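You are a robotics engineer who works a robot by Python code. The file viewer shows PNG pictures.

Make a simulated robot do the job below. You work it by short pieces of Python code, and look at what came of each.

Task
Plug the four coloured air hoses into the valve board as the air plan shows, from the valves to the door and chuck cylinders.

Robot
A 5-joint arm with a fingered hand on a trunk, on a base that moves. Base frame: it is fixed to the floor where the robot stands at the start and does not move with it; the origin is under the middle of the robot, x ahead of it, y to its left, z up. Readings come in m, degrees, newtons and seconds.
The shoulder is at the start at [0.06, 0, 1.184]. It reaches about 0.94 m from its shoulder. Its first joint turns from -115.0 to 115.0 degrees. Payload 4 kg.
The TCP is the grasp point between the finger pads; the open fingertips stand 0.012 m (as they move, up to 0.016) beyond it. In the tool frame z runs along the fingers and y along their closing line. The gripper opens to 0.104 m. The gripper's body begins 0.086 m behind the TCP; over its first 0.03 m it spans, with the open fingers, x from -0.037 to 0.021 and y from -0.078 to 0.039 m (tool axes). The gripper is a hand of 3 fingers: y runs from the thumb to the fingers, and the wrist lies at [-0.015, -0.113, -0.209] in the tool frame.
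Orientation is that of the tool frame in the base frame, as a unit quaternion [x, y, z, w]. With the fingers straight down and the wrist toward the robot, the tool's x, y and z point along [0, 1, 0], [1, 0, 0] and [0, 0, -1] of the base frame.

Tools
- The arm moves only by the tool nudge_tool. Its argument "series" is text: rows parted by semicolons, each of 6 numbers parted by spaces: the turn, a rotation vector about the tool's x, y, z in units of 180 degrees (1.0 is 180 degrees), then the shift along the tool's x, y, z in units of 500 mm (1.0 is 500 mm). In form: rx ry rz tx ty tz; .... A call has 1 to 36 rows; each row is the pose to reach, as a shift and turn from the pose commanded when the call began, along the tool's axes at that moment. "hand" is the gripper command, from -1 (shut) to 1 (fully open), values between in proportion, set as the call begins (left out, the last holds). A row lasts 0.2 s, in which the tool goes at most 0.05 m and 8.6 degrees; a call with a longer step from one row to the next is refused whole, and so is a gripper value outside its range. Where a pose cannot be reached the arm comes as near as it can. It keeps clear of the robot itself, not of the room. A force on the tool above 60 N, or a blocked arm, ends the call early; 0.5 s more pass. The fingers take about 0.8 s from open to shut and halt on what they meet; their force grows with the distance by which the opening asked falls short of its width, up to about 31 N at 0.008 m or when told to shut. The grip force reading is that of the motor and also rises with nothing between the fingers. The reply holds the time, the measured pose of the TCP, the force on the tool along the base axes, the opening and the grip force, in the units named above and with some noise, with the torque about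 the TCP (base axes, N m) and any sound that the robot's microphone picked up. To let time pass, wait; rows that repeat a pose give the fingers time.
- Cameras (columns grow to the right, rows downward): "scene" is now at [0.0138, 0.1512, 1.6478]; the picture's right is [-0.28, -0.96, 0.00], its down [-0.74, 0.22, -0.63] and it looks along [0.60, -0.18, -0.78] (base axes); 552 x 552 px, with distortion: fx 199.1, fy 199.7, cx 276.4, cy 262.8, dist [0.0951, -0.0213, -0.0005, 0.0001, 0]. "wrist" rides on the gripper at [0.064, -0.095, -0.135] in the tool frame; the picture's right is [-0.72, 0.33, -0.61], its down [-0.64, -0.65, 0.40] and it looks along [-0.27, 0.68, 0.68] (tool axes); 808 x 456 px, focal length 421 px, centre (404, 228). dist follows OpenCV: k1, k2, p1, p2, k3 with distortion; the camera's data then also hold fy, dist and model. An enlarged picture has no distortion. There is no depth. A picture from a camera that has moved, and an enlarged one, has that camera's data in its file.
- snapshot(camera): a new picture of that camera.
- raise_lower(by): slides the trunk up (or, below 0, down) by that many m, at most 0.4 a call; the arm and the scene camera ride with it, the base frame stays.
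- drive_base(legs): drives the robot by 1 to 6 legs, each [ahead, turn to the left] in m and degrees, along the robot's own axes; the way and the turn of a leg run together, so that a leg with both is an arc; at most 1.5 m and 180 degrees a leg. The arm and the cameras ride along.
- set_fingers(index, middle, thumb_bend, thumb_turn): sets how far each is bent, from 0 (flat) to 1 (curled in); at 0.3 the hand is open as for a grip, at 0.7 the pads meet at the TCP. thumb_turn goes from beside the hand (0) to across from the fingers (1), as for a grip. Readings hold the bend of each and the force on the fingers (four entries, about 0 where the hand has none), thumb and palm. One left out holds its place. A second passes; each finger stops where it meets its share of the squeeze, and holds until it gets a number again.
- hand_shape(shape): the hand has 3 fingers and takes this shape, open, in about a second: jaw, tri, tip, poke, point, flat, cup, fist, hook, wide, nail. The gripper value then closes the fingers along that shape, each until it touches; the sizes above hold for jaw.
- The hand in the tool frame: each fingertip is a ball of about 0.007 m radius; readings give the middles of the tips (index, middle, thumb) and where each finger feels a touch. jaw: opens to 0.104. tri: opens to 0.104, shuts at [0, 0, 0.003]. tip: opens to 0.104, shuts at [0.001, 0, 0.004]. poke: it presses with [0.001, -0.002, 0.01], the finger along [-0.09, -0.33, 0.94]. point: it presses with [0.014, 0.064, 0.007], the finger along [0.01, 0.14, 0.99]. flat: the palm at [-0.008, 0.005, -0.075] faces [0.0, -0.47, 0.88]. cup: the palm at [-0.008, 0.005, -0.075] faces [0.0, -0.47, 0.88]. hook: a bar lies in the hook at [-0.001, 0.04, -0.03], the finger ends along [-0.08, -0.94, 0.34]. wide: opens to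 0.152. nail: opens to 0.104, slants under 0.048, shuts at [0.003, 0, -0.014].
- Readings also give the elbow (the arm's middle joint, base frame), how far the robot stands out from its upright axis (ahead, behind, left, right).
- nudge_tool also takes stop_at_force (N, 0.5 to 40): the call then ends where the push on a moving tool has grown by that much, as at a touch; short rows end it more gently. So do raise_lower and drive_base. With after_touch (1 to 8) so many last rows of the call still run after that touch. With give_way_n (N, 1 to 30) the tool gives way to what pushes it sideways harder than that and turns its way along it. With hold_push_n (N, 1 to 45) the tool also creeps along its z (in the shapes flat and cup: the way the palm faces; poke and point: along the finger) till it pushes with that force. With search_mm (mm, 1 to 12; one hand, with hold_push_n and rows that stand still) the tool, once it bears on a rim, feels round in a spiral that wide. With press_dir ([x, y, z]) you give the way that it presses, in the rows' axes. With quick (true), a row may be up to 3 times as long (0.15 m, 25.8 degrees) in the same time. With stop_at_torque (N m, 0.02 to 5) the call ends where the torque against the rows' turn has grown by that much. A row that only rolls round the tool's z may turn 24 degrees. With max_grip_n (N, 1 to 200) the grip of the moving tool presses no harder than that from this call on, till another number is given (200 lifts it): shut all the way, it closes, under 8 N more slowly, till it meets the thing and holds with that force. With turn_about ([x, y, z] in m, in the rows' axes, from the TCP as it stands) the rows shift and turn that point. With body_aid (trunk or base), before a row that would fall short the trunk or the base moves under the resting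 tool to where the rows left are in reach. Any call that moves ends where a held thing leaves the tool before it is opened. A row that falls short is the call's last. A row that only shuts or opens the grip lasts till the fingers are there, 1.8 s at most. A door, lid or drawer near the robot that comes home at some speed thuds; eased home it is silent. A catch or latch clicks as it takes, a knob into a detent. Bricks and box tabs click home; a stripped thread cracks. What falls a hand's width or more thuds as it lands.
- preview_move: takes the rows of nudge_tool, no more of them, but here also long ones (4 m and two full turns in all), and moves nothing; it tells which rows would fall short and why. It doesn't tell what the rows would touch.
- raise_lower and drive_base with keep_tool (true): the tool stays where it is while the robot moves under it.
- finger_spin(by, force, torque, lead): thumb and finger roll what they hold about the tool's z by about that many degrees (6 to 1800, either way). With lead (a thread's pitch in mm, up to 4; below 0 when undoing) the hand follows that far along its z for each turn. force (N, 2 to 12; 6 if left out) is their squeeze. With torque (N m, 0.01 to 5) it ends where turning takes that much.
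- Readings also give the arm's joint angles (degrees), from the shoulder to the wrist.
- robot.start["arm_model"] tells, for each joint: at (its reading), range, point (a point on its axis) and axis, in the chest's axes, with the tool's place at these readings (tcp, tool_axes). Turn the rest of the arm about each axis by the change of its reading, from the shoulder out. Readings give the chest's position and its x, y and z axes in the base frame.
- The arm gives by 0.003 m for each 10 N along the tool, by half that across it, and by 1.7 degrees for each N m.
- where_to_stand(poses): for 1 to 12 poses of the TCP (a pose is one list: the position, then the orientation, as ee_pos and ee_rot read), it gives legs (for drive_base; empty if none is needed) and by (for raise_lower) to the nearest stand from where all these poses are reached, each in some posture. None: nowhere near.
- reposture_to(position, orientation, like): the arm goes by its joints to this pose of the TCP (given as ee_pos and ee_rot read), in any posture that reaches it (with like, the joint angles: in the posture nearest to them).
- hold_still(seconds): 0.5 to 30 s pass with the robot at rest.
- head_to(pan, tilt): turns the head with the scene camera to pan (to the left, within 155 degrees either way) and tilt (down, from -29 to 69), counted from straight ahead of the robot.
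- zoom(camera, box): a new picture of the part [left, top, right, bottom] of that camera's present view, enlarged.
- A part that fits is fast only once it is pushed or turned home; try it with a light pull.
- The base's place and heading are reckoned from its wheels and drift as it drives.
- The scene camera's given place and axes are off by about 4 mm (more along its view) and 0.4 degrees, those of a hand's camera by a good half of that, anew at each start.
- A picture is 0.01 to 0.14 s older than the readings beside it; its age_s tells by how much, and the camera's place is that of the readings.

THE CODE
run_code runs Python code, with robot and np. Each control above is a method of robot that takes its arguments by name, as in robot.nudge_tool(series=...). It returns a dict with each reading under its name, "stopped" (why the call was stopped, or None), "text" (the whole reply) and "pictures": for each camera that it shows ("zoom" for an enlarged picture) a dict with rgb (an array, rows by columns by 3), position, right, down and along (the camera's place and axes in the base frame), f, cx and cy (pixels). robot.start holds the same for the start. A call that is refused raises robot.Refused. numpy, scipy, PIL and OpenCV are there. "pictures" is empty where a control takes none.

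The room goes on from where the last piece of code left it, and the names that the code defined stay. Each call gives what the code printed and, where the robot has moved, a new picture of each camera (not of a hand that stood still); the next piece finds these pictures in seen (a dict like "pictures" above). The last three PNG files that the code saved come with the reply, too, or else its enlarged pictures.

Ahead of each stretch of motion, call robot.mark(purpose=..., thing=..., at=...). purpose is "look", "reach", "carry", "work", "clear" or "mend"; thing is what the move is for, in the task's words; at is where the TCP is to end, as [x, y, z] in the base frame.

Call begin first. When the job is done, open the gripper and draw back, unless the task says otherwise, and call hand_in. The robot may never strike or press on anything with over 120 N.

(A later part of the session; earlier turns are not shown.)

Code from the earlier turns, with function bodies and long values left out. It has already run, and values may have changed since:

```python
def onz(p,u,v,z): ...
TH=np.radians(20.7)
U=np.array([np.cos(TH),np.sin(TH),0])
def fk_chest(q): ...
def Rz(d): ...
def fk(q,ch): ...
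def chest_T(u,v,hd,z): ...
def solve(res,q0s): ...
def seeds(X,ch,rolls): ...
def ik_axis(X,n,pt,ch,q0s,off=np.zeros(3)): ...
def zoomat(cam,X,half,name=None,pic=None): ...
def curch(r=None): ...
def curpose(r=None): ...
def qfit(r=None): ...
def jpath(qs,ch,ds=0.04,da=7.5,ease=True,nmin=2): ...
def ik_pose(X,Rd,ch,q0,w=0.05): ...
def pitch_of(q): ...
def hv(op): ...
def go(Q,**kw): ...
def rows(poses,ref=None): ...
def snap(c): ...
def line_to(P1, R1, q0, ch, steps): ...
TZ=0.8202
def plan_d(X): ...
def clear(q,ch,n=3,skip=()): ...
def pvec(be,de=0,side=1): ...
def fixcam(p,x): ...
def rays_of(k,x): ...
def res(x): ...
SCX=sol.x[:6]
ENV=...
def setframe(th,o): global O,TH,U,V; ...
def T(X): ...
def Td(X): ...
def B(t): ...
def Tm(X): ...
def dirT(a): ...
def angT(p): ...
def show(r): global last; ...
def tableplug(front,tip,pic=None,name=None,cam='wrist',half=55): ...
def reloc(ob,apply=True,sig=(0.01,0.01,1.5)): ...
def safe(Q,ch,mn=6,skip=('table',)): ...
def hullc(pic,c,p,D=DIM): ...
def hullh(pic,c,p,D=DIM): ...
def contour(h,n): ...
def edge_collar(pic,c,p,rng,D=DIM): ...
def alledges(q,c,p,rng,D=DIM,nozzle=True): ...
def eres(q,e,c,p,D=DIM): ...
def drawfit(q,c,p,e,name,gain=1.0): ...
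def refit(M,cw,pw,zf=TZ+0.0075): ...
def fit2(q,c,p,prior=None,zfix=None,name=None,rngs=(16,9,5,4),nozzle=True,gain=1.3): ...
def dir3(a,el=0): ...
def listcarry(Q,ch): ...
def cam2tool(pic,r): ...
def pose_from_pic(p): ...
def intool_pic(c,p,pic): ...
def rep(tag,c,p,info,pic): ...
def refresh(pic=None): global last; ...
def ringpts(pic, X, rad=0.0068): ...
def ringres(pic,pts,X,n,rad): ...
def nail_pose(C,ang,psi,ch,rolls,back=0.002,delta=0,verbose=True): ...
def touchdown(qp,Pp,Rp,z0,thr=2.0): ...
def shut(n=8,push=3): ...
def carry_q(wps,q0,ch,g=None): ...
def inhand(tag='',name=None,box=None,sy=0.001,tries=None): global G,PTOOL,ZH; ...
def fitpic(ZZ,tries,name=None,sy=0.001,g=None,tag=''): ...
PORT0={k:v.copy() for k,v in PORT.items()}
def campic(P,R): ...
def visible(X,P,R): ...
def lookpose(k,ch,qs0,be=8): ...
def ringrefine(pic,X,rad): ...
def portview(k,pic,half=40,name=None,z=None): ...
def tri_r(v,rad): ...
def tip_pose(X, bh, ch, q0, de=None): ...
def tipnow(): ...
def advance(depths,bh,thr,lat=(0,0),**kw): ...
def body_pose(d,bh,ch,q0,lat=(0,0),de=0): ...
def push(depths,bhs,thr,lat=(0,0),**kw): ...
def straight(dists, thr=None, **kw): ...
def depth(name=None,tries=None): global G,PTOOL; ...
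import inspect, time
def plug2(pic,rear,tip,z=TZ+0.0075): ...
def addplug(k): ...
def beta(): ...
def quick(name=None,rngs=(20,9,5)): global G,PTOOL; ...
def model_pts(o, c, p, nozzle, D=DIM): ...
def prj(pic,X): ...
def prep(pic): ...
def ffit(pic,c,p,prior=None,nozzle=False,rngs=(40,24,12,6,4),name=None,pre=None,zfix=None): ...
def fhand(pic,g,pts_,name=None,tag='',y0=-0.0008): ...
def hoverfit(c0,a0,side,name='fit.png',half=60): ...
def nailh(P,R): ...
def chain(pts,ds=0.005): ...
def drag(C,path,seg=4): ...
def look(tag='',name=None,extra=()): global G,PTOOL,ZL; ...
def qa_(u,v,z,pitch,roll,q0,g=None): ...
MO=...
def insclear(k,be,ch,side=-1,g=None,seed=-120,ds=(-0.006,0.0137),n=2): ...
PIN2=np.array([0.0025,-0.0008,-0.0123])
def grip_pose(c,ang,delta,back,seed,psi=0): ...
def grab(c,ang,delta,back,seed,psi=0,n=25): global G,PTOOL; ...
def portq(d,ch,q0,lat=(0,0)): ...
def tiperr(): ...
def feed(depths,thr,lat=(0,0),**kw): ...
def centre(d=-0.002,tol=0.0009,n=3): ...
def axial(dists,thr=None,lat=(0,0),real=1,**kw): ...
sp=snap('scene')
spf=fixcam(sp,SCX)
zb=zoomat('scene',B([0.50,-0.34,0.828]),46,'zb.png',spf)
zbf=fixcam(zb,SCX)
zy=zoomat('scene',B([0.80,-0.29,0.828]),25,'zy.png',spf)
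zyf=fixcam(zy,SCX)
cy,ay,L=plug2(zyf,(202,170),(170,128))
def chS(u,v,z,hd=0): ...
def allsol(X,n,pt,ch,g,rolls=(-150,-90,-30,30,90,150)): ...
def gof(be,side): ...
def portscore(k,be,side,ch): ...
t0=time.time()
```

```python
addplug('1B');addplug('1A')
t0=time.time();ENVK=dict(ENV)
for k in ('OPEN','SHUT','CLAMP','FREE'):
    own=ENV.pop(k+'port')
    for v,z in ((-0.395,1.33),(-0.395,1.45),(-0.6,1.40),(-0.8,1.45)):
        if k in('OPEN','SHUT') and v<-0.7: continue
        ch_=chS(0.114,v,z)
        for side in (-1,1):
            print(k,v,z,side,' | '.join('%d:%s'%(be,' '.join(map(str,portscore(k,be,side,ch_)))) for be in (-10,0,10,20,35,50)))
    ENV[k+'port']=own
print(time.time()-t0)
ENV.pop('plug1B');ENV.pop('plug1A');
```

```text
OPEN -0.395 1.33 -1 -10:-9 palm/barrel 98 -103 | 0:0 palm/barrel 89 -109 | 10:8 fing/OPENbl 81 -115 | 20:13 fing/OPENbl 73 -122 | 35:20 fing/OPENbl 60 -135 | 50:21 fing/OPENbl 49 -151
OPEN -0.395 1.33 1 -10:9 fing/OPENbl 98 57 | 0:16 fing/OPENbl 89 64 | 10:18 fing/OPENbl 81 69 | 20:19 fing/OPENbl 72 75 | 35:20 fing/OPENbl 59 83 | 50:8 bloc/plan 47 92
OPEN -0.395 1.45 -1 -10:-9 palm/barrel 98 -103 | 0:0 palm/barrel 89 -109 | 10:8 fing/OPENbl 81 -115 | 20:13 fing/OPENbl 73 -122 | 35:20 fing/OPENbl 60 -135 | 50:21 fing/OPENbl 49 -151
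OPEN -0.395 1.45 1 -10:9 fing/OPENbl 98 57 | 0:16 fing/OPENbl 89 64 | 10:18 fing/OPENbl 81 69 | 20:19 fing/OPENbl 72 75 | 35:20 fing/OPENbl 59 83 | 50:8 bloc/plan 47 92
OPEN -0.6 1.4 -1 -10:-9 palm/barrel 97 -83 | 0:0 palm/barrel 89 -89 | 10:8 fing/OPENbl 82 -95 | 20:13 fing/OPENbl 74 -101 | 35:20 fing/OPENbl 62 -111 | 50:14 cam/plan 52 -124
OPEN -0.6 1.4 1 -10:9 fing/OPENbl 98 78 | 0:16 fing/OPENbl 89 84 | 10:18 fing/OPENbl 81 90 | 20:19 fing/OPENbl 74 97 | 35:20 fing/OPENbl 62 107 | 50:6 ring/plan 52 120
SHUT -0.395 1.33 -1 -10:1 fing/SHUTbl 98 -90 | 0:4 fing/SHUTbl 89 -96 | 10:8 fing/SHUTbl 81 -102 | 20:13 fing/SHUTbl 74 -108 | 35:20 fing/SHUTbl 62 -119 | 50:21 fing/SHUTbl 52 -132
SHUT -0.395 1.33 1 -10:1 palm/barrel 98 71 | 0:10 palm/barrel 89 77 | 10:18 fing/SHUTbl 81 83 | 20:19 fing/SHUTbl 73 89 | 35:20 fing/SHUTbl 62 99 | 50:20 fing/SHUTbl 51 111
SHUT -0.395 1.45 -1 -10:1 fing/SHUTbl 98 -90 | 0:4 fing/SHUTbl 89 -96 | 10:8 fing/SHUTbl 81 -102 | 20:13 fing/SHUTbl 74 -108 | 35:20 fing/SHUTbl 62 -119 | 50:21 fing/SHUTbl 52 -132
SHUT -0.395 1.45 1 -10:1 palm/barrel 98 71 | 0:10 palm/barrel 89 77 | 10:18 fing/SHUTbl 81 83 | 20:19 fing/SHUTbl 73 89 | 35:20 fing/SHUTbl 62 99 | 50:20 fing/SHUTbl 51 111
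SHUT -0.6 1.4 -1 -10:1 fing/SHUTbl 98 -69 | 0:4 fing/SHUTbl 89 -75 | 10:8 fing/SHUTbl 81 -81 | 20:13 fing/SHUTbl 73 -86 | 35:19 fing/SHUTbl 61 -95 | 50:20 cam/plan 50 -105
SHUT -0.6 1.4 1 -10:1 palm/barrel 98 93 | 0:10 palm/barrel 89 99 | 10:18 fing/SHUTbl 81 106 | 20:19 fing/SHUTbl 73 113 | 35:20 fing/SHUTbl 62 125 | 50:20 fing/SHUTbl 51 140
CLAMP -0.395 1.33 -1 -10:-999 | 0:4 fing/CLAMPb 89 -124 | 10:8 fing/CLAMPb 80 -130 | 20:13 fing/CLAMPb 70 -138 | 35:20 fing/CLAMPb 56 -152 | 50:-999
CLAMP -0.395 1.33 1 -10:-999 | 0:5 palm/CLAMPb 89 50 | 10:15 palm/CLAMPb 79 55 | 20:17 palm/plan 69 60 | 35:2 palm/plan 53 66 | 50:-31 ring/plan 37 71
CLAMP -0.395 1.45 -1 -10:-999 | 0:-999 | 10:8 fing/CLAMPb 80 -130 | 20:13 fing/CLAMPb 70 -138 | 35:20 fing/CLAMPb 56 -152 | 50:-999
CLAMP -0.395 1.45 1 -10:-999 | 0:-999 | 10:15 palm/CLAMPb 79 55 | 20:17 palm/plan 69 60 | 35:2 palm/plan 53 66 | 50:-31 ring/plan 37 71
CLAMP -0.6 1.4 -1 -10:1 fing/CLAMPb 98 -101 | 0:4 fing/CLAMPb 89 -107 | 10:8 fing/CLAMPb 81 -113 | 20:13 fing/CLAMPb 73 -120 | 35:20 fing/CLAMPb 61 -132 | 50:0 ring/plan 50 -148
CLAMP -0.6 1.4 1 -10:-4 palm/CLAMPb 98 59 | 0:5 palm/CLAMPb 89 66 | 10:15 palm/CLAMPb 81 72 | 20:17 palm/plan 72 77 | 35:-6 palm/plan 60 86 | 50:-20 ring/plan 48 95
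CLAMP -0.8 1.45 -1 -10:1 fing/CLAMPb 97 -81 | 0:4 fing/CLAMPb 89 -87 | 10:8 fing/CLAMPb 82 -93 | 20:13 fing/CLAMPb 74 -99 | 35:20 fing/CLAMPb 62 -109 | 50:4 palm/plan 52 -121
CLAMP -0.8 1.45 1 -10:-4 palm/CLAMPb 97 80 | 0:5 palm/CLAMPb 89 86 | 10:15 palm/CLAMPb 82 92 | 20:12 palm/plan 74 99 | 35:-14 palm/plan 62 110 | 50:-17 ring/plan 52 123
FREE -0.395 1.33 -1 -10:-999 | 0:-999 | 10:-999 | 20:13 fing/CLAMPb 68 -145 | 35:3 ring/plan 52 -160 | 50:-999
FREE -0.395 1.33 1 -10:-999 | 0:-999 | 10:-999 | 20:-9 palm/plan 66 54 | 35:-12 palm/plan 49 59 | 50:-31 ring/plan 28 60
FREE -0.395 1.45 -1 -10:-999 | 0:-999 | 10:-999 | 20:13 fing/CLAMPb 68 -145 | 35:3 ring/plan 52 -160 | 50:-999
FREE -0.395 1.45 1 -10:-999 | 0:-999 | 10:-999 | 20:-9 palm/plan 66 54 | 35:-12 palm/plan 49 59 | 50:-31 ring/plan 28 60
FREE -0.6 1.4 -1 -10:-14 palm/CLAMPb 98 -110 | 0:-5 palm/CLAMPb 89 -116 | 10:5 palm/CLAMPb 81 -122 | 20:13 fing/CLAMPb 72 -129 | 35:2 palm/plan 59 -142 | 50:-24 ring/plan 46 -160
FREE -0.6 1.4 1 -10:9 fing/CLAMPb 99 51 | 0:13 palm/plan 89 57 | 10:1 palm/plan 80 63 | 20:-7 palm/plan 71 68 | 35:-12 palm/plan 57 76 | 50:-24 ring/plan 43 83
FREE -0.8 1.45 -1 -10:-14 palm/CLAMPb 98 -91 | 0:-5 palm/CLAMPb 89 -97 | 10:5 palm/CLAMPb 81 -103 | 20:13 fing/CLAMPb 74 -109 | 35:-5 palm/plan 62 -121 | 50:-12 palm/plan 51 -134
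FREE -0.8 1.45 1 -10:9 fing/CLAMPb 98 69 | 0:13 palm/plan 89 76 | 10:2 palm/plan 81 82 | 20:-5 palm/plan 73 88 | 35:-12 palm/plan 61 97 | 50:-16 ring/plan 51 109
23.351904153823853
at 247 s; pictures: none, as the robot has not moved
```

```python
ENV['wall']=([0.965,-1.5,0.0],[1.1,0.8,2.5]);ENV['bfoot']=([0.72,-0.43,0.82],[0.85,-0.40,0.835])
ch=curch()
def pickopts(c,ang,ch,deltas,psis,seeds_):
    out=[]
    for de in deltas:
        for psi in psis:
            p=dirT(ang);X=c.copy();X[2]=TZ+0.008;seen_=[]
            def res(q):
                P,R,_=fk(q,ch); return np.r_[(P+R@PIN2-X)*10,R[:,1]@p-np.sin(np.radians(de)),-R[2,1]-np.sin(np.radians(psi))]
            for s in seeds(X,ch,seeds_):
                q,e=solve(res,[s]);P,R,pts=fk(q,ch)
                if e>1e-3 or R[2,2]>-0.2 or any(np.abs(q-o).max()<2 for o in seen_): continue
                seen_.append(q);pt=R.T@p
                print('de',de,'psi',psi,'q',q.round(0),'pitch %.0f'%pitch_of(q),'side',int(np.sign(pt[0])),'beta %.0f'%np.degrees(np.arctan2(pt[2],abs(pt[0]))),[c_ for c_ in clear(q,ch,5) if c_[1:]!=('fingers','table')][:2])
for dz in (0,-0.1):
    print('trunk',dz);pickopts(cy,ay,(ch[0],ch[1]+[0,0,dz]),(-28,-18,18,28),(-8,0,8),(-70,70))
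```

```text
trunk 0
trunk -0.1
de 28 psi -8 q [  8. 104.  37. -41.  72.] pitch 10 side 1 beta 75 [(-11, 'ring', 'table'), (-4, 'block', 'table')]
de 28 psi 0 q [  8.  97.  45. -33.  75.] pitch 19 side 1 beta 66 [(2, 'palm', 'table'), (8, 'ring', 'table')]
de 28 psi 8 q [  8.  91.  47. -13.  72.] pitch 35 side 1 beta 48 [(11, 'palm', 'table'), (39, 'fingers', 'wall')]
at 247 s; pictures: none, as the robot has not moved
```

```python
for dz in (-0.08,-0.15):
    print('trunk',dz);pickopts(cy,ay,(ch[0],ch[1]+[0,0,dz]),(20,26,32),(6,10,14),(70,))
addplug('2A')
for dz in (0,-0.08,-0.15):
    for k in ('1B','1A'): print(k,dz,' | '.join('%d:%s'%(be,' '.join(map(str,portscore(k,be,-1,(ch[0],ch[1]+[0,0,dz]))))) for be in (18,22,26,30)))
print(robot.where_to_stand.__doc__)
```

```text
trunk -0.08
de 26 psi 6 q [  8. 100.  40. -28.  80.] pitch 22 side 1 beta 64 [(-2, 'palm', 'table'), (12, 'ring', 'table')]
de 26 psi 10 q [  8.  96.  42. -14.  76.] pitch 33 side 1 beta 51 [(7, 'palm', 'table'), (37, 'ring', 'table')]
de 26 psi 14 q [ 8. 95. 36.  3. 72.] pitch 44 side 1 beta 38 [(15, 'palm', 'table'), (38, 'fingers', 'wall')]
de 32 psi 6 q [ 8. 95. 39. -5. 64.] pitch 39 side 1 beta 41 [(20, 'palm', 'table'), (35, 'fingers', 'wall')]
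de 32 psi 10 q [ 8. 96. 31.  8. 62.] pitch 46 side 1 beta 32 [(23, 'palm', 'table'), (32, 'fingers', 'wall')]
trunk -0.15
de 26 psi 6 q [  8.  86.  57. -31.  80.] pitch 22 side 1 beta 64 [(-2, 'palm', 'table'), (12, 'ring', 'table')]
de 26 psi 10 q [  8.  82.  57. -16.  76.] pitch 33 side 1 beta 51 [(7, 'palm', 'table'), (37, 'ring', 'table')]
de 26 psi 14 q [ 8. 82. 51.  2. 72.] pitch 44 side 1 beta 38 [(15, 'palm', 'table'), (38, 'fingers', 'wall')]
de 32 psi 6 q [ 8. 82. 54. -6. 64.] pitch 39 side 1 beta 41 [(20, 'palm', 'table'), (35, 'fingers', 'wall')]
de 32 psi 10 q [ 8. 82. 48.  6. 62.] pitch 46 side 1 beta 32 [(23, 'palm', 'table'), (32, 'fingers', 'wall')]
de 32 psi 14 q [ 8. 86. 37. 21. 60.] pitch 53 side 1 beta 23 [(26, 'palm', 'table'), (29, 'fingers', 'wall')]
1B 0 18:4 ring/OPENpo 74 -126 | 22:12 ring/OPENpo 70 -129 | 26:15 fing/manifo 67 -132 | 30:15 fore/plan 63 -136
1A 0 18:11 ring/OPENpo 74 -121 | 22:14 fing/manifo 71 -124 | 26:15 fing/manifo 68 -128 | 30:17 fing/manifo 64 -131
1B -0.08 18:4 ring/OPENpo 74 -126 | 22:12 ring/OPENpo 70 -129 | 26:15 fing/manifo 67 -132 | 30:13 fore/plan 63 -136
1A -0.08 18:11 ring/OPENpo 74 -121 | 22:14 fing/manifo 71 -124 | 26:15 fing/manifo 68 -128 | 30:17 fing/manifo 64 -131
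1B -0.15 18:4 ring/OPENpo 74 -126 | 22:12 ring/OPENpo 70 -129 | 26:15 fing/manifo 67 -132 | 30:11 fore/plan 63 -136
1A -0.15 18:11 ring/OPENpo 74 -121 | 22:14 fing/manifo 71 -124 | 26:15 fing/manifo 68 -128 | 30:17 fing/manifo 64 -131
None
at 247 s; pictures: none, as the robot has not moved
```

```python
refresh();P,R=curpose();ch=curch();q0=qfit()
def exitq(P,R,ch,q0):
    q1=ik_pose(P-0.010*R[:,2]-0.001*U,R,ch,q0);q2=ik_pose(P-0.024*R[:,2]-0.003*U,R,ch,q1);return q1,q2
q1,q2=exitq(P,R,ch,q0)
G=np.array([0.002,-0.0008,-0.013]);pt=pvec(22,0,-1)
qs=carry_q([(0.636,-0.66,0.905,-10,2,pt),(0.618,-0.585,0.91,-32,6,pt),(0.605,-0.50,0.925,-55,6,pt)],q2,ch)
q3=qa_(0.61,-0.38,0.975,50,-15,qs[-1]);q4=qa_(0.68,-0.30,1.02,46,25,q3)
Qx=jpath([q0,q1]+qs+[q3,q4],ch)
for q in Qx: print(q.round(0),T(fk(q,ch)[0]).round(3),clear(q,ch,2))
ch2=(ch[0],ch[1]+[0,0,-0.12])
qp,Pp,Rp=nail_pose(cy,ay,8,ch2,[63],back=0.002,delta=31)
qh=ik_pose(Pp+[0,0,0.04],Rp,ch2,qp)
for q in jpath([q4,qh],ch2): print(q.round(0),T(fk(q,ch2)[0]).round(3),clear(q,ch2,2))
```

```text
[  43.   73.   76.   12. -136.] [ 0.659 -0.726  0.884] [(2, 'fingers', 'plug2A'), (20, 'fingers', 'manifold')]
[  42.   70.   82.    9. -133.] [ 0.648 -0.706  0.894] [(17, 'fingers', 'plug2A'), (20, 'cam', 'plan')]
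[  40.   68.   86.    6. -124.] [ 0.644 -0.684  0.896] [(21, 'cam', 'plan'), (28, 'ring', 'OPENport')]
[  38.   67.   89.    3. -115.] [ 0.64  -0.662  0.897] [(24, 'cam', 'plan'), (30, 'fingers', 'manifold')]
[  37.   66.   93.    0. -106.] [ 0.634 -0.639  0.898] [(26, 'cam', 'plan'), (33, 'fingers', 'manifold')]
[ 35.  64.  96.  -3. -97.] [ 0.627 -0.616  0.899] [(27, 'cam', 'plan'), (39, 'fingers', 'manifold')]
[ 33.  63. 100.  -7. -89.] [ 0.622 -0.593  0.901] [(29, 'cam', 'plan'), (45, 'stalk', 'plan')]
[ 31.  62. 103. -12. -80.] [ 0.617 -0.57   0.903] [(43, 'palm', 'SHUTport'), (45, 'palm', 'SHUTblk')]
[ 29.  61. 107. -17. -71.] [ 0.612 -0.548  0.906] [(40, 'palm', 'SHUTport'), (45, 'palm', 'SHUTblk')]
[ 27.  60. 110. -22. -63.] [ 0.609 -0.524  0.911] [(39, 'palm', 'SHUTport'), (45, 'palm', 'SHUTblk')]
[ 25.  58. 113. -25. -54.] [ 0.607 -0.499  0.917] [(39, 'palm', 'SHUTport'), (40, 'palm', 'SHUTblk')]
[ 22.  56. 115. -27. -45.] [ 0.607 -0.472  0.927] [(38, 'palm', 'SHUTblk'), (39, 'palm', 'SHUTport')]
[ 20.  54. 118. -29. -36.] [ 0.608 -0.444  0.94 ] [(47, 'palm', 'SHUTblk'), (50, 'palm', 'SHUTport')]
[ 17.  53. 120. -31. -27.] [ 0.609 -0.416  0.952] [(60, 'palm', 'SHUTblk'), (66, 'fingers', 'SHUTblk')]
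[ 15.  51. 121. -32. -18.] [ 0.611 -0.391  0.961] [(71, 'palm', 'SHUTblk'), (75, 'fingers', 'board')]
[ 13.  51. 120. -32.  -9.] [ 0.615 -0.37   0.966] [(74, 'palm', 'board'), (76, 'fingers', 'board')]
[ 12.  50. 120. -31.  -1.] [ 0.624 -0.351  0.973] [(70, 'palm', 'board'), (76, 'fingers', 'board')]
[ 11.  50. 118. -30.   8.] [ 0.638 -0.333  0.981] [(65, 'palm', 'board'), (75, 'fingers', 'board')]
[  9.  50. 116. -28.  16.] [ 0.656 -0.316  0.992] [(59, 'palm', 'board'), (75, 'fingers', 'board')]
[  9.  50. 113. -27.  22.] [ 0.673 -0.304  1.002] [(55, 'palm', 'board'), (76, 'fingers', 'board')]
[  8.  50. 112. -26.  25.] [ 0.682 -0.299  1.007] [(54, 'palm', 'board'), (76, 'fingers', 'board')]
nail q [ 7.8 86.7 47.5 -3.5 65.2] err 0.0000 beta 39.1 side 1.0 wrist [ 0.73  -0.315  0.97 ] [(36, 'fingers', 'wall'), (39, 'forearm', 'board'), (42, 'wrist', 'board')]
[  8.  51. 109. -25.  27.] [ 0.696 -0.296  0.885] [(51, 'palm', 'board'), (72, 'fingers', 'table')]
[  8.  54. 103. -23.  31.] [ 0.722 -0.29   0.88 ] [(45, 'palm', 'board'), (67, 'fingers', 'table')]
[  8.  58.  96. -20.  36.] [ 0.757 -0.283  0.874] [(46, 'palm', 'board'), (54, 'ring', 'board')]
[  8.  63.  88. -16.  42.] [ 0.791 -0.276  0.869] [(46, 'ring', 'board'), (48, 'palm', 'board')]
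[  8.  67.  80. -13.  47.] [ 0.822 -0.27   0.864] [(48, 'ring', 'board'), (50, 'fingers', 'table')]
[  8.  71.  71. -10.  53.] [ 0.85  -0.264  0.861] [(43, 'wrist', 'board'), (46, 'fingers', 'table')]
[ 8. 75. 63. -7. 59.] [ 0.876 -0.259  0.858] [(40, 'wrist', 'board'), (42, 'fingers', 'table')]
[ 8. 78. 57. -5. 63.] [ 0.893 -0.256  0.857] [(40, 'fingers', 'table'), (40, 'forearm', 'board')]
[ 8. 80. 54. -3. 65.] [ 0.901 -0.254  0.856] [(36, 'fingers', 'wall'), (39, 'fingers', 'table')]
at 247 s; pictures: none, as the robot has not moved
```

```python
robot.mark(purpose='clear',thing='blue hose in valve port 2A',at=fk(q2,ch)[0].tolist())
r=robot.nudge_tool(series=rows([(P+0.003*U,R)]*2),hand=hv(0.022));show(r)
refresh();q0=qfit();ch=curch()
Q=jpath([q0,q1]+qs+[q3,q4],ch);Q=np.r_[[q0+(Q[0]-q0)*0.5],Q]
robot.mark(purpose='reach',thing='yellow hose far plug',at=Pp.tolist())
r=go(Q)
if not r['stopped']:
    r=robot.raise_lower(by=-0.12);show(r);refresh();ch=curch();print(T(ch[1]))
    qp,Pp,Rp=nail_pose(cy,ay,8,ch,[63],back=0.002,delta=31);qh=ik_pose(Pp+[0,0,0.04]-0.01*U,Rp,ch,qp)
    Q=jpath([qfit(),qh],ch)
    if safe(Q,ch,15):
        r=go(Q,hand=hv(0.028))
```

```text
t 248.1 stop: None | TCP(T) [ 0.6627 -0.7349  0.8748] F(T) [-0.2  0.2  0.4] meanF None q [  43.8   75.8   72.3   13.7 -136.7] open 0.0247 grip 0.0 ff [0.0, 0.1, 0.1, 0.0, 0.0, 0.0] bend [0.72, 0.97, 0.5, 1.0] tips [[0.002, 0.0192, -0.0137], [-0.0079, -0.0036, -0.053], [0.0037, -0.0222, -0.0136]]
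t 252.9 stop: None | TCP(T) [ 0.6833 -0.2991  1.0056] F(T) [-0.2 -0.9  0. ] meanF None q [  8.5  50.1 111.6 -25.7  24.6] open 0.0231 grip 0.0 ff [0.0, 0.0, 0.1, 0.1, 0.0, 0.0] bend [0.72, 0.93, 0.5, 1.0] tips [[0.002, 0.0192, -0.0137], [-0.008, -0.0036, -0.0485], [0.0016, -0.0188, -0.0147]]
t 255.0 stop: None | TCP(T) [ 0.6818 -0.2996  0.8866] F(T) [ 0.2 -0.7 -0.3] meanF None q [  8.5  50.1 111.6 -25.8  24.6] open 0.0231 grip 0.0 ff [0.1, 0.1, 0.0, 0.0, 0.1, 0.0] bend [0.72, 0.93, 0.5, 1.0] tips [[0.002, 0.0192, -0.0137], [-0.008, -0.0036, -0.0485], [0.0016, -0.0188, -0.0147]]
[ 0.0546 -0.4099  1.2109]
nail q [ 7.9 87.5 46.  -2.5 64.9] err 0.0000 beta 38.8 side 1.0 wrist [ 0.731 -0.314  0.971] [(36, 'fingers', 'wall'), (40, 'forearm', 'board'), (43, 'wrist', 'board')]
rows 8 least clearance (41, 'wrist', 'board') at row 6
t 257.1 stop: None | TCP(T) [ 0.8914 -0.2563  0.8555] F(T) [ 0.1 -0.3  0.5] meanF None q [ 7.8 78.3 58.2 -5.3 65.4] open 0.0281 grip 0.1 ff [0.0, 0.0, 0.0, 0.0, 0.1, 0.0] bend [0.71, 0.93, 0.5, 1.0] tips [[0.0016, 0.0212, -0.0139], [-0.008, -0.0036, -0.0485], [0.0024, -0.022, -0.0148]]
at 257 s; pictures: scene, wrist
```

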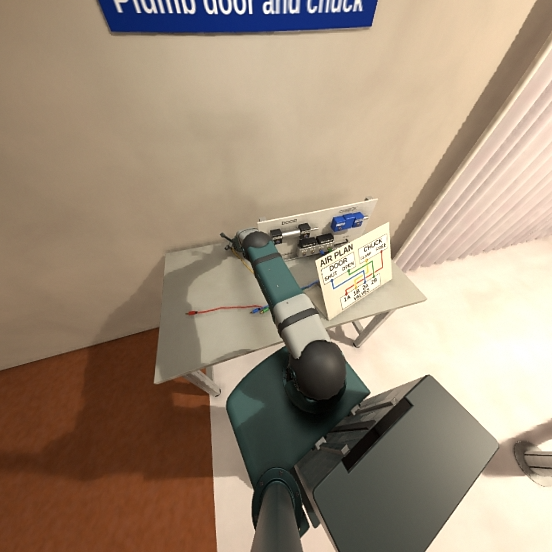

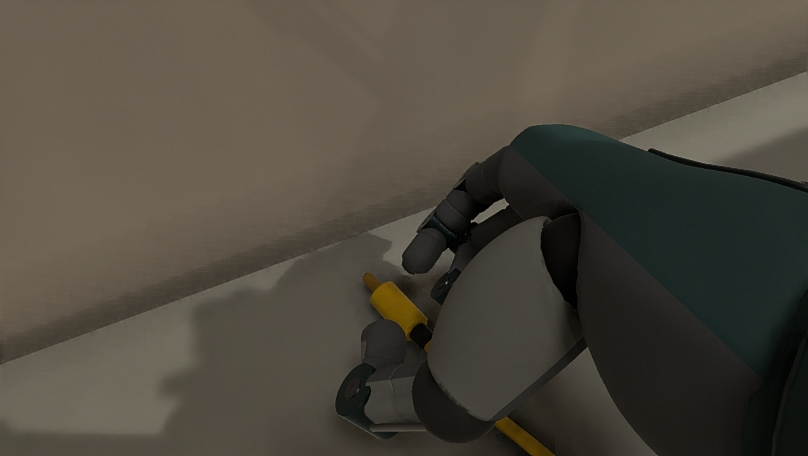

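```python
wp=refresh();c,an,L=plug2(wp,(415,326),(367,276));print(T(c),an,L)
cy2,ay2=hoverfit(c,an,1)
print('table back edge',[T(onz(wp,*p,TZ)).round(3) for p in ((0,364),(200,291),(400,219))])
qp,Pg,Rp=grip_pose(cy2,ay2,31,0.001,63,psi=8)
for nm,pt_ in (('index nail',[0.003,0.0165,-0.007]),('thumb nail',[0.003,-0.0173,-0.007])):
    print(nm,[round(float((Pg+Rp@(np.array(pt_)+[x,0,0]))[2]-TZ)*1000,1) for x in(-0.0045,0.0045)])
print('balls',[round(float((Pg+Rp@np.array(t))[2]-TZ-0.007)*1000,1) for t in ([0.002,0.0212,-0.0139],[0.0024,-0.022,-0.0148])],clear(qp,curch(),4))
```

```text
[ 0.9047 -0.2613  0.8277] 18.327435566445804 0.038553923619898865
plug [ 0.9047 -0.2606  0.8279] dir 17.6 (124, 132, 0.7)
table back edge [array([ 0.967, -0.061,  0.82 ]), array([ 0.967, -0.164,  0.82 ]), array([ 0.966, -0.284,  0.82 ])]
nail q [ 7.9 89.1 44.3 -5.  68. ] err 0.0000 beta 42.4 side 1.0 wrist [ 0.731 -0.315  0.962] [(31, 'fingers', 'wall'), (39, 'forearm', 'board'), (42, 'wrist', 'board')]
index nail [-0.6, 6.0]
thumb nail [4.1, 10.7]
balls [-1.0, 5.9] [(1, 'fingers', 'table'), (17, 'palm', 'table'), (32, 'fingers', 'wall'), (38, 'forearm', 'board')]
at 257 s; pictures: fit.png
```

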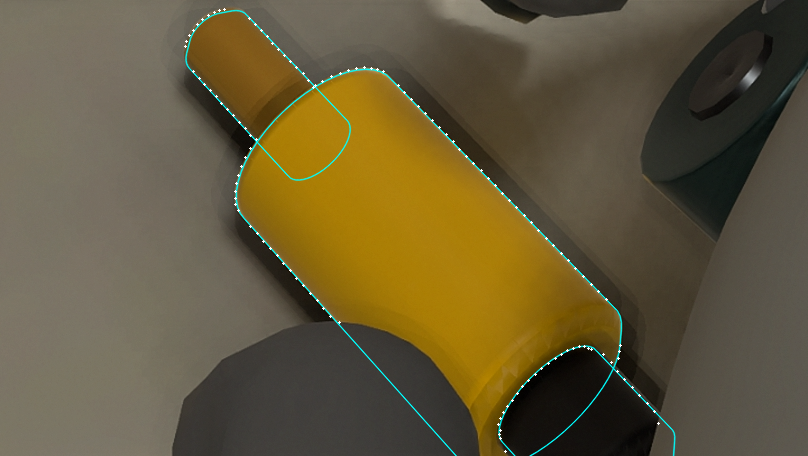

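```python
ch=curch();qp,Pg,Rp=grip_pose(cy2,ay2,32,0.001,63,psi=7);refresh();P,R=curpose();q0=qfit()
qa=ik_pose(Pg+[0,0,0.012],Rp,ch,qp)
r=go(jpath([q0,qa],ch,ds=0.015),hand=hv(0.026))
r=go(line_to(Pg,Rp,qa,ch,[Pg+[0,0,z] for z in (0.007,0.003,0.0015,0,-0.001)]),stop_at_force=2)
refresh();P,R=curpose();e=Td(P+R@PIN2-(cy2-0.001*dirT(ay2)));print('pinch - plug axis (mm)',(e*1000).round(1))
if np.linalg.norm(e)<0.0035:
    r=robot.nudge_tool(series='0 0 0 0 0 0; 0 0 0 0 0 0',hand=-1,max_grip_n=25);show(r)
    refresh();P,R=curpose();G=R.T@(cy2-P);PTOOL=R.T@dirT(ay2);b=beta()
    look('gripped','fit.png',extra=[(b,0),(b,10),(b,20),(b-8,0)])
```

```text
nail q [ 8.  89.1 44.2 -4.9 66.3] err 0.0000 beta 41.9 side 1.0 wrist [ 0.731 -0.315  0.963] [(30, 'fingers', 'wall'), (39, 'forearm', 'board'), (42, 'wrist', 'board')]
t 258.2 stop: None | TCP(T) [ 0.9072 -0.2555  0.8293] F(T) [-1.3  0.1  0.1] meanF None q [ 8.  85.5 49.  -5.9 66. ] open 0.0263 grip 0.0 ff [0.1, 0.0, 0.0, 0.0, 0.0, 0.0] bend [0.71, 0.93, 0.5, 1.0] tips [[0.0016, 0.0205, -0.015], [-0.0082, -0.0034, -0.0473], [0.0021, -0.0208, -0.0155]]
t 259.7 stop: stopped in row 5: the force on the tool changed by as much as was asked; the commanded pose now lies on the row's line, as far along as the tool got | TCP(T) [ 0.9078 -0.2577  0.8195] F(T) [-0.4 -0.5 -0.2] meanF None q [ 8.1 87.5 47.2 -6.7 66.1] open 0.0263 grip 0.0 ff [0.0, 0.1, 0.0, 0.0, 0.0, 0.0] bend [0.71, 0.93, 0.5, 1.0] tips [[0.0016, 0.0205, -0.015], [-0.0093, -0.0034, -0.0473], [0.0021, -0.0208, -0.0155]]
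pinch - plug axis (mm) [-1.1 -1.3  2.3]
t 260.8 stop: None | TCP(T) [ 0.9078 -0.2577  0.8198] F(T) [-0.3 -0.8  1. ] meanF [-0.09 -0.04  0.37] q [ 8.1 87.4 47.2 -6.7 66.1] open 0.0125 grip 17.4 ff [6.8, 0.6, 0.0, 0.0, 7.6, 0.1] bend [0.74, 0.95, 0.5, 1.0] tips [[0.0029, 0.0113, -0.0148], [-0.0096, -0.0029, -0.05], [0.0033, -0.0144, -0.0155]]
   EXTRA: {'touch': [[0.0045, 0.0064, -0.0083], [-0.0125, 0.0003, -0.0277], [0.0004, -0.0094, -0.0104]]}
gripped T [ 0.9026 -0.2611  0.8285] dir 38.6 elev 0.0 | tool mm [  1.5  -1.2 -10.3] beta 45.3 delta 11.0 (121, 125, 0.6)
at 261 s; pictures: scene, wrist, fit.png
```

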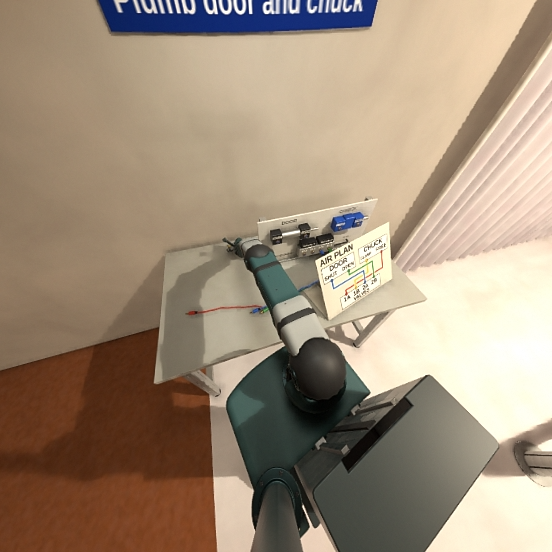

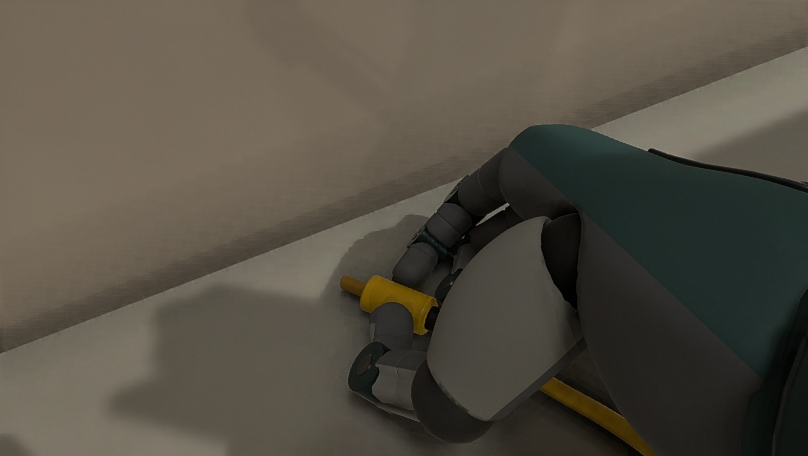

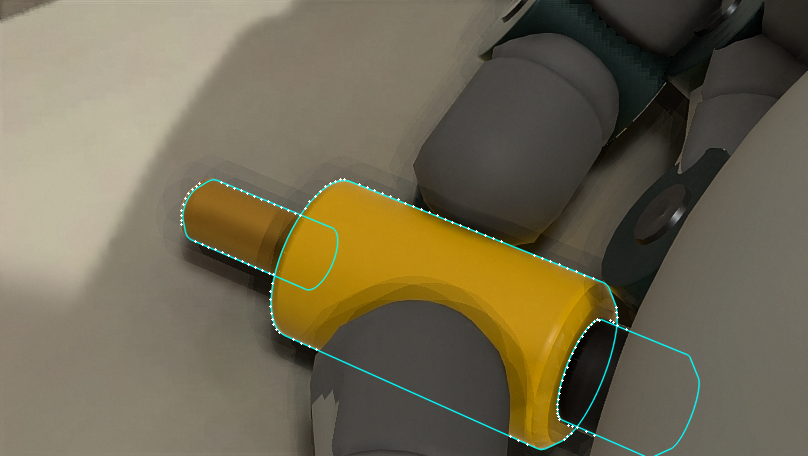

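```python
r=robot.nudge_tool(series='0 0 0 0 0 0; 0 0 0 0 0 0',hand=-1,max_grip_n=25);show(r)
look('gripped','fit.png',extra=[(45,0),(45,5)])
```

```text
t 262.3 stop: None | TCP(T) [ 0.9078 -0.2577  0.8198] F(T) [-0.5  0.6  1.4] meanF [ 0.19 -0.65  0.96] q [ 8.1 87.4 47.2 -6.7 66.1] open 0.0086 grip 11.4 ff [10.3, 0.0, 0.0, 0.0, 11.0, 0.0] bend [0.74, 1.0, 0.5, 1.0] tips [[0.0043, 0.0108, -0.0126], [-0.0092, -0.0019, -0.0588], [0.0034, -0.0137, -0.0151]]
   EXTRA: {'touch': [[0.003, 0.0057, -0.0078], None, [0.0011, -0.0082, -0.0102]]}
gripped T [ 0.9037 -0.2609  0.8287] dir 46.2 elev -0.4 | tool mm [  2.3  -0.7 -10. ] beta 46.6 delta 3.5 (123, 130, 0.63)
at 262 s; pictures: scene, wrist, fit.png
```

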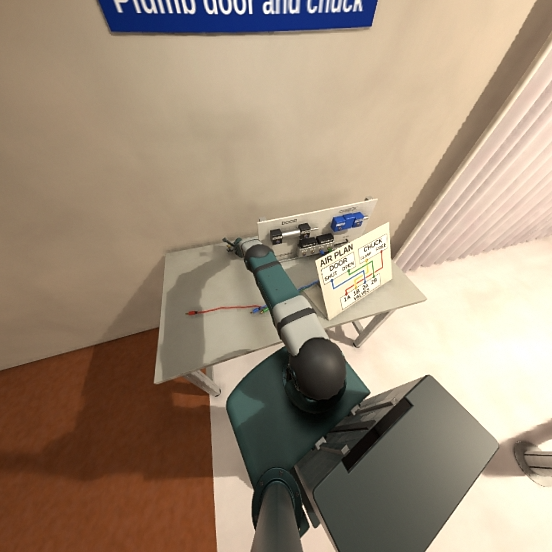

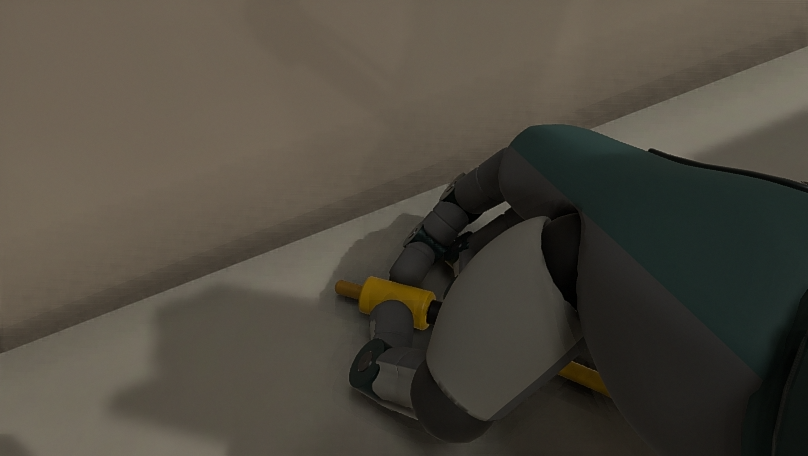

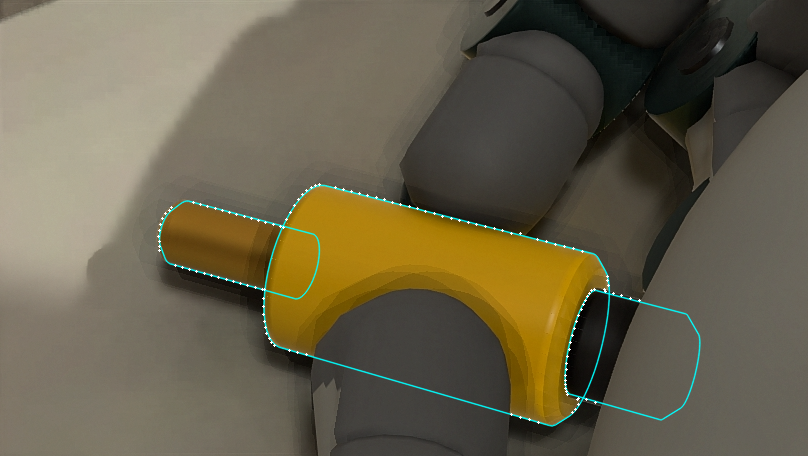

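```python
P,R=curpose();cy3=P+R@G;cy3[2]=TZ+0.0075;ay3=angT(R@PTOOL);ch=curch();q0=qfit()
qp,Pg,Rp=grip_pose(cy3,ay3,12,0.001,60,psi=0)
Pg=Pg-[0,0,0.0008];qp=ik_pose(Pg,Rp,ch,qp)
print('nails',[round(float((Pg+Rp@np.array([0.003+x,y,-0.007]))[2]-TZ)*1000,1) for x in(-0.0045,0.0045) for y in (-0.013,0.013)],clear(qp,ch,3),q0.round(0))
r=robot.nudge_tool(series=rows([(P,R)]),hand=hv(0.022));show(r)
r=go(np.vstack([jpath([q0,qp],ch,ds=0.004,da=4),[qp]]))
refresh();P,R=curpose();e=Td(P+R@PIN2-(cy3-0.001*dirT(ay3)));print('pinch - plug axis (mm)',(e*1000).round(1))
G=R.T@(cy3-P);PTOOL=R.T@dirT(ay3);look('open','fit.png',extra=[(48,20)])
```

```text
nail q [ 8.  89.1 42.5 -2.3 52. ] err 0.0000 beta 37.6 side 1.0 wrist [ 0.738 -0.315  0.972] [(25, 'fingers', 'wall'), (38, 'forearm', 'board'), (39, 'palm', 'wall')]
nails [0.9, 0.9, 6.3, 6.4] [(2, 'fingers', 'table'), (26, 'fingers', 'wall'), (29, 'palm', 'table')] [ 8. 88. 46. -6. 66.]
t 263.6 stop: None | TCP(T) [ 0.9078 -0.2573  0.8198] F(T) [-0.6  0.3  0.4] meanF [0.03 0.03 0.47] q [ 8.1 87.5 47.2 -6.7 66.1] open 0.0234 grip 0.0 ff [0.0, 0.8, 0.0, 0.0, 0.0, 0.0] bend [0.72, 0.93, 0.5, 1.0] tips [[0.002, 0.0171, -0.0141], [-0.0087, -0.0044, -0.0477], [0.0017, -0.0186, -0.0158]]
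   EXTRA: {'touch': [None, [-0.015, 0.0327, -0.025], None]}
t 265.2 stop: None | TCP(T) [ 0.9067 -0.2582  0.815 ] F(T) [-0.4 -0.4  0.5] meanF None q [ 8.  88.1 44.2 -2.8 51.9] open 0.0229 grip 0.1 ff [0.0, 0.0, 0.1, 0.0, 0.0, 0.0] bend [0.72, 0.93, 0.5, 1.0] tips [[0.0034, 0.0198, -0.014], [-0.0089, -0.0035, -0.0475], [0.0017, -0.0186, -0.0158]]
pinch - plug axis (mm) [ 0.   2.4 -0.5]
open T [ 0.9048 -0.2597  0.8287] dir 30.9 elev -1.4 | tool mm [  3.8   0.9 -13.1] beta 38.9 delta 27.4 (127, 133, 0.5)
at 265 s; pictures: scene, wrist, fit.png
```

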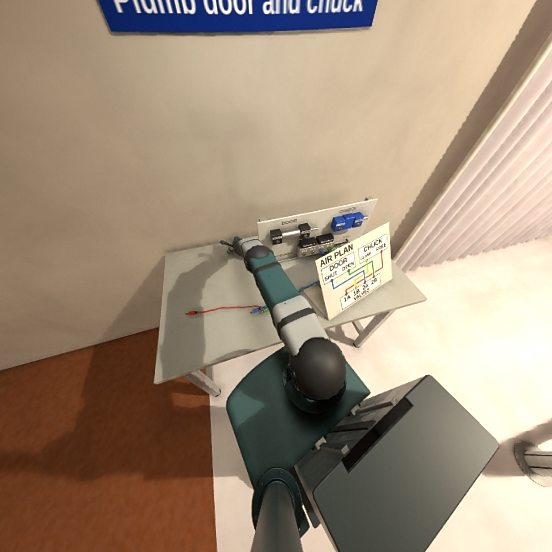

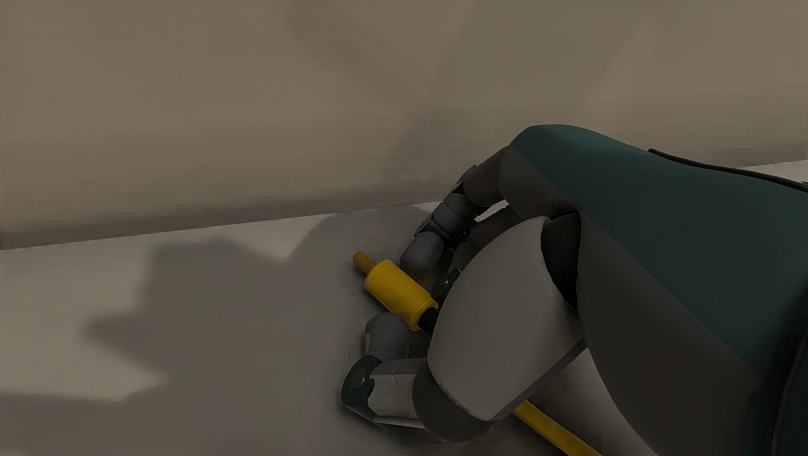

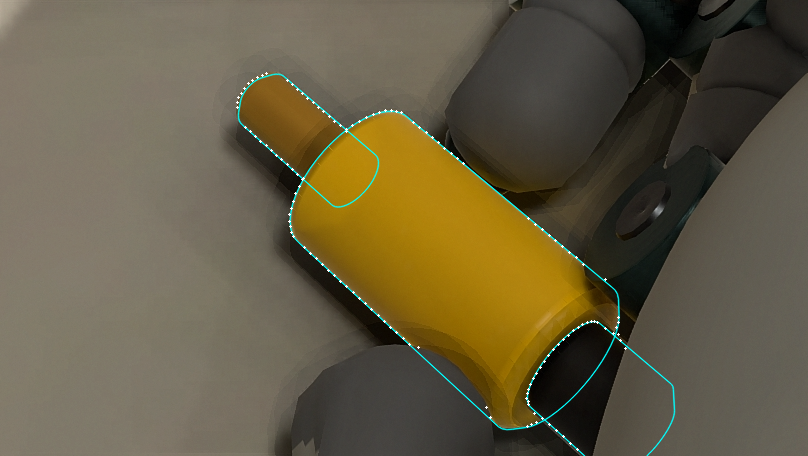

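```python
r=robot.nudge_tool(series='; '.join(['0 0 0 0 0 0']*5),hand=-1,max_grip_n=25);show(r)
look('gripped','fit.png',extra=[(38,0),(38,8),(38,16)])
```

```text
t 267.9 stop: None | TCP(T) [ 0.9054 -0.2578  0.817 ] F(T) [0.  0.  1.1] meanF [-0.47 -0.12  0.61] q [ 7.9 87.9 44.5 -2.9 52.1] open 0.0104 grip 24.9 ff [19.9, 0.0, 0.1, 0.0, 20.4, 0.0] bend [0.74, 1.0, 0.5, 1.0] tips [[0.0041, 0.0117, -0.0139], [-0.0088, -0.0028, -0.058], [0.003, -0.0122, -0.0168]]
   EXTRA: {'touch': [[0.0057, 0.008, -0.0099], None, [0.0031, -0.0071, -0.013]]}
gripped T [ 0.9054 -0.2573  0.8301] dir 56.0 elev 7.0 | tool mm [  5.6   1.  -12.1] beta 30.5 delta 2.2 (137, 142, 0.55)
at 268 s; pictures: scene, wrist, fit.png
```

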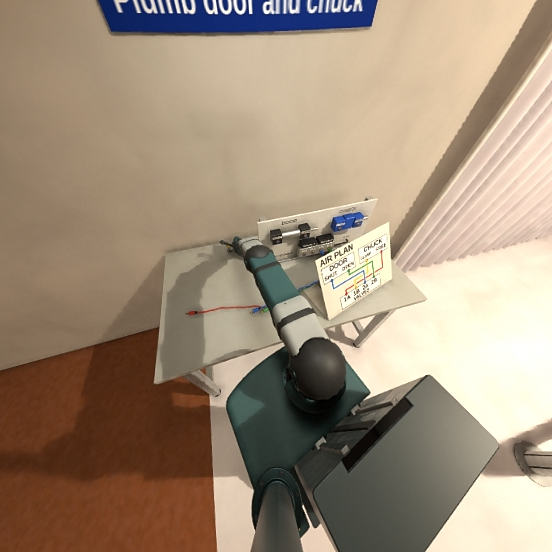

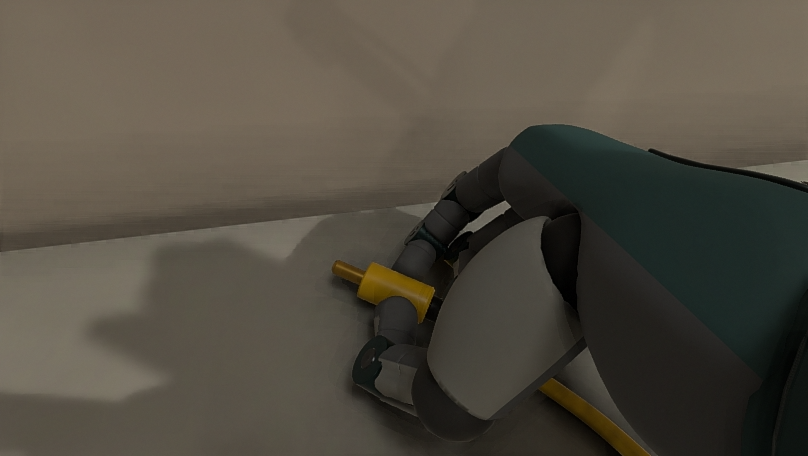

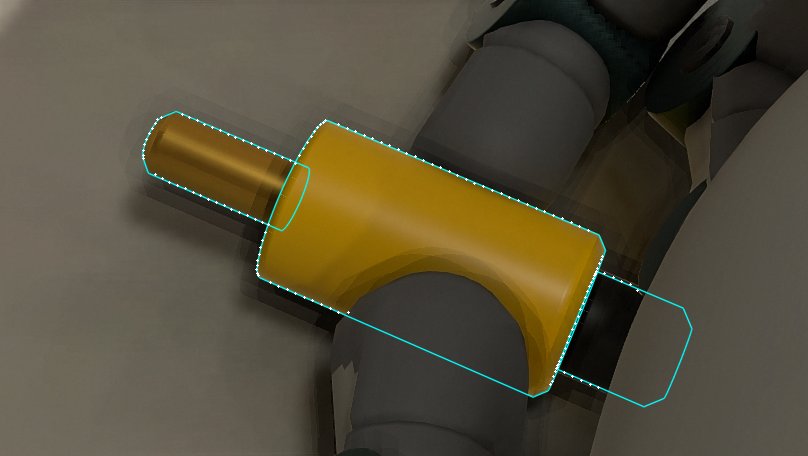

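```python
ch=curch();q0=qfit();P,R=curpose()
q1=qa_(0.895,-0.25,0.87,38,52,q0);q2=qa_(0.865,-0.215,0.98,26,52,q1);q3=qa_(0.83,-0.16,1.12,12,50,q2);q4=qa_(0.77,-0.075,1.17,8,44,q3)
Q1=jpath([q0,q1],ch,ds=0.015);Q=jpath([q1,q2,q3,q4],ch,ds=0.03);listcarry(np.r_[Q1[-1:],Q[::3]],ch)
robot.mark(purpose='carry',thing='yellow hose (turn it to lie along the board)',at=B([0.52,0.03,0.82]).tolist())
if safe(np.r_[Q1,Q],ch,15):
    r=go(Q1);g0=G.copy();info=look('lifted')
    if info[0]>60 and r['grasp_force']>18:
        r=go(Q);look('high','fit.png')
        sp=snap('scene');spf=fixcam(sp,SCX);zb=zoomat('scene',B([0.55,-0.40,0.828]),55,'zb.png',spf)
```

```text
[ 7. 80. 56. -7. 52.] plug [ 0.895 -0.25   0.87 ] dir 57 el 8 tip u 0.910 [(37, 'fingers', 'wall'), (43, 'fingers', 'table')]
[ 7. 78. 58. -9. 52.] plug [ 0.893 -0.247  0.881] dir 57 el 9 tip u 0.907 [(40, 'fingers', 'wall'), (50, 'forearm', 'board')]
[  5.  66.  75. -22.  52.] plug [ 0.871 -0.223  0.956] dir 61 el 14 tip u 0.884 [(64, 'fingers', 'wall'), (73, 'wrist', 'board')]
[  3.  56.  85. -31.  52.] plug [ 0.855 -0.197  1.038] dir 65 el 19 tip u 0.866 [(81, 'fingers', 'wall'), (100, 'wrist', 'board')]
[  0.  48.  92. -37.  50.] plug [ 0.832 -0.163  1.116] dir 71 el 22 tip u 0.841 [(105, 'fingers', 'wall'), (129, 'palm', 'wall')]
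[ -6.  41.  98. -40.  46.] plug [ 0.789 -0.102  1.161] dir 79 el 21 tip u 0.794 [(148, 'fingers', 'wall'), (168, 'palm', 'wall')]
rows 20 least clearance (27, 'fingers', 'wall') at row 0
t 269.2 stop: None | TCP(T) [ 0.8977 -0.2497  0.857 ] F(T) [ 0.3 -0.  -0.5] meanF None q [ 7.4 79.5 55.7 -7.  52.1] open 0.0101 grip 25.3 ff [19.6, 0.1, 0.0, 0.0, 20.2, 0.0] bend [0.74, 1.0, 0.5, 1.0] tips [[0.0031, 0.0111, -0.0137], [-0.0088, -0.0028, -0.058], [0.003, -0.0122, -0.0168]]
   EXTRA: {'touch': [[0.005, 0.0076, -0.0114], None, [0.0019, -0.0072, -0.0146]]}
lifted T [ 0.894  -0.2516  0.8703] dir 54.3 elev 11.3 | tool mm [  5.8  -1.  -14.3] beta 26.9 delta 4.5 (83, 125, 0.59)
t 272.8 stop: None | TCP(T) [ 0.7749 -0.0721  1.1603] F(T) [-0.1  0.5 -0.3] meanF None q [ -8.2  38.8 100.  -40.9  44. ] open 0.0093 grip 25.3 ff [19.3, 0.0, 0.0, 0.0, 19.4, 0.0] bend [0.74, 1.0, 0.5, 1.0] tips [[0.0036, 0.0098, -0.014], [-0.0088, -0.0028, -0.058], [0.0041, -0.011, -0.0155]]
   EXTRA: {'touch': [[0.003, 0.0061, -0.0104], None, [0.002, -0.0069, -0.0135]]}
high T [ 0.7657 -0.074   1.1708] dir 93.0 elev 33.8 | tool mm [  5.6  -0.4 -12.2] beta 13.7 delta 1.9 (92, 116, 0.8)
at 273 s; pictures: scene, wrist, fit.png, zb.png
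```

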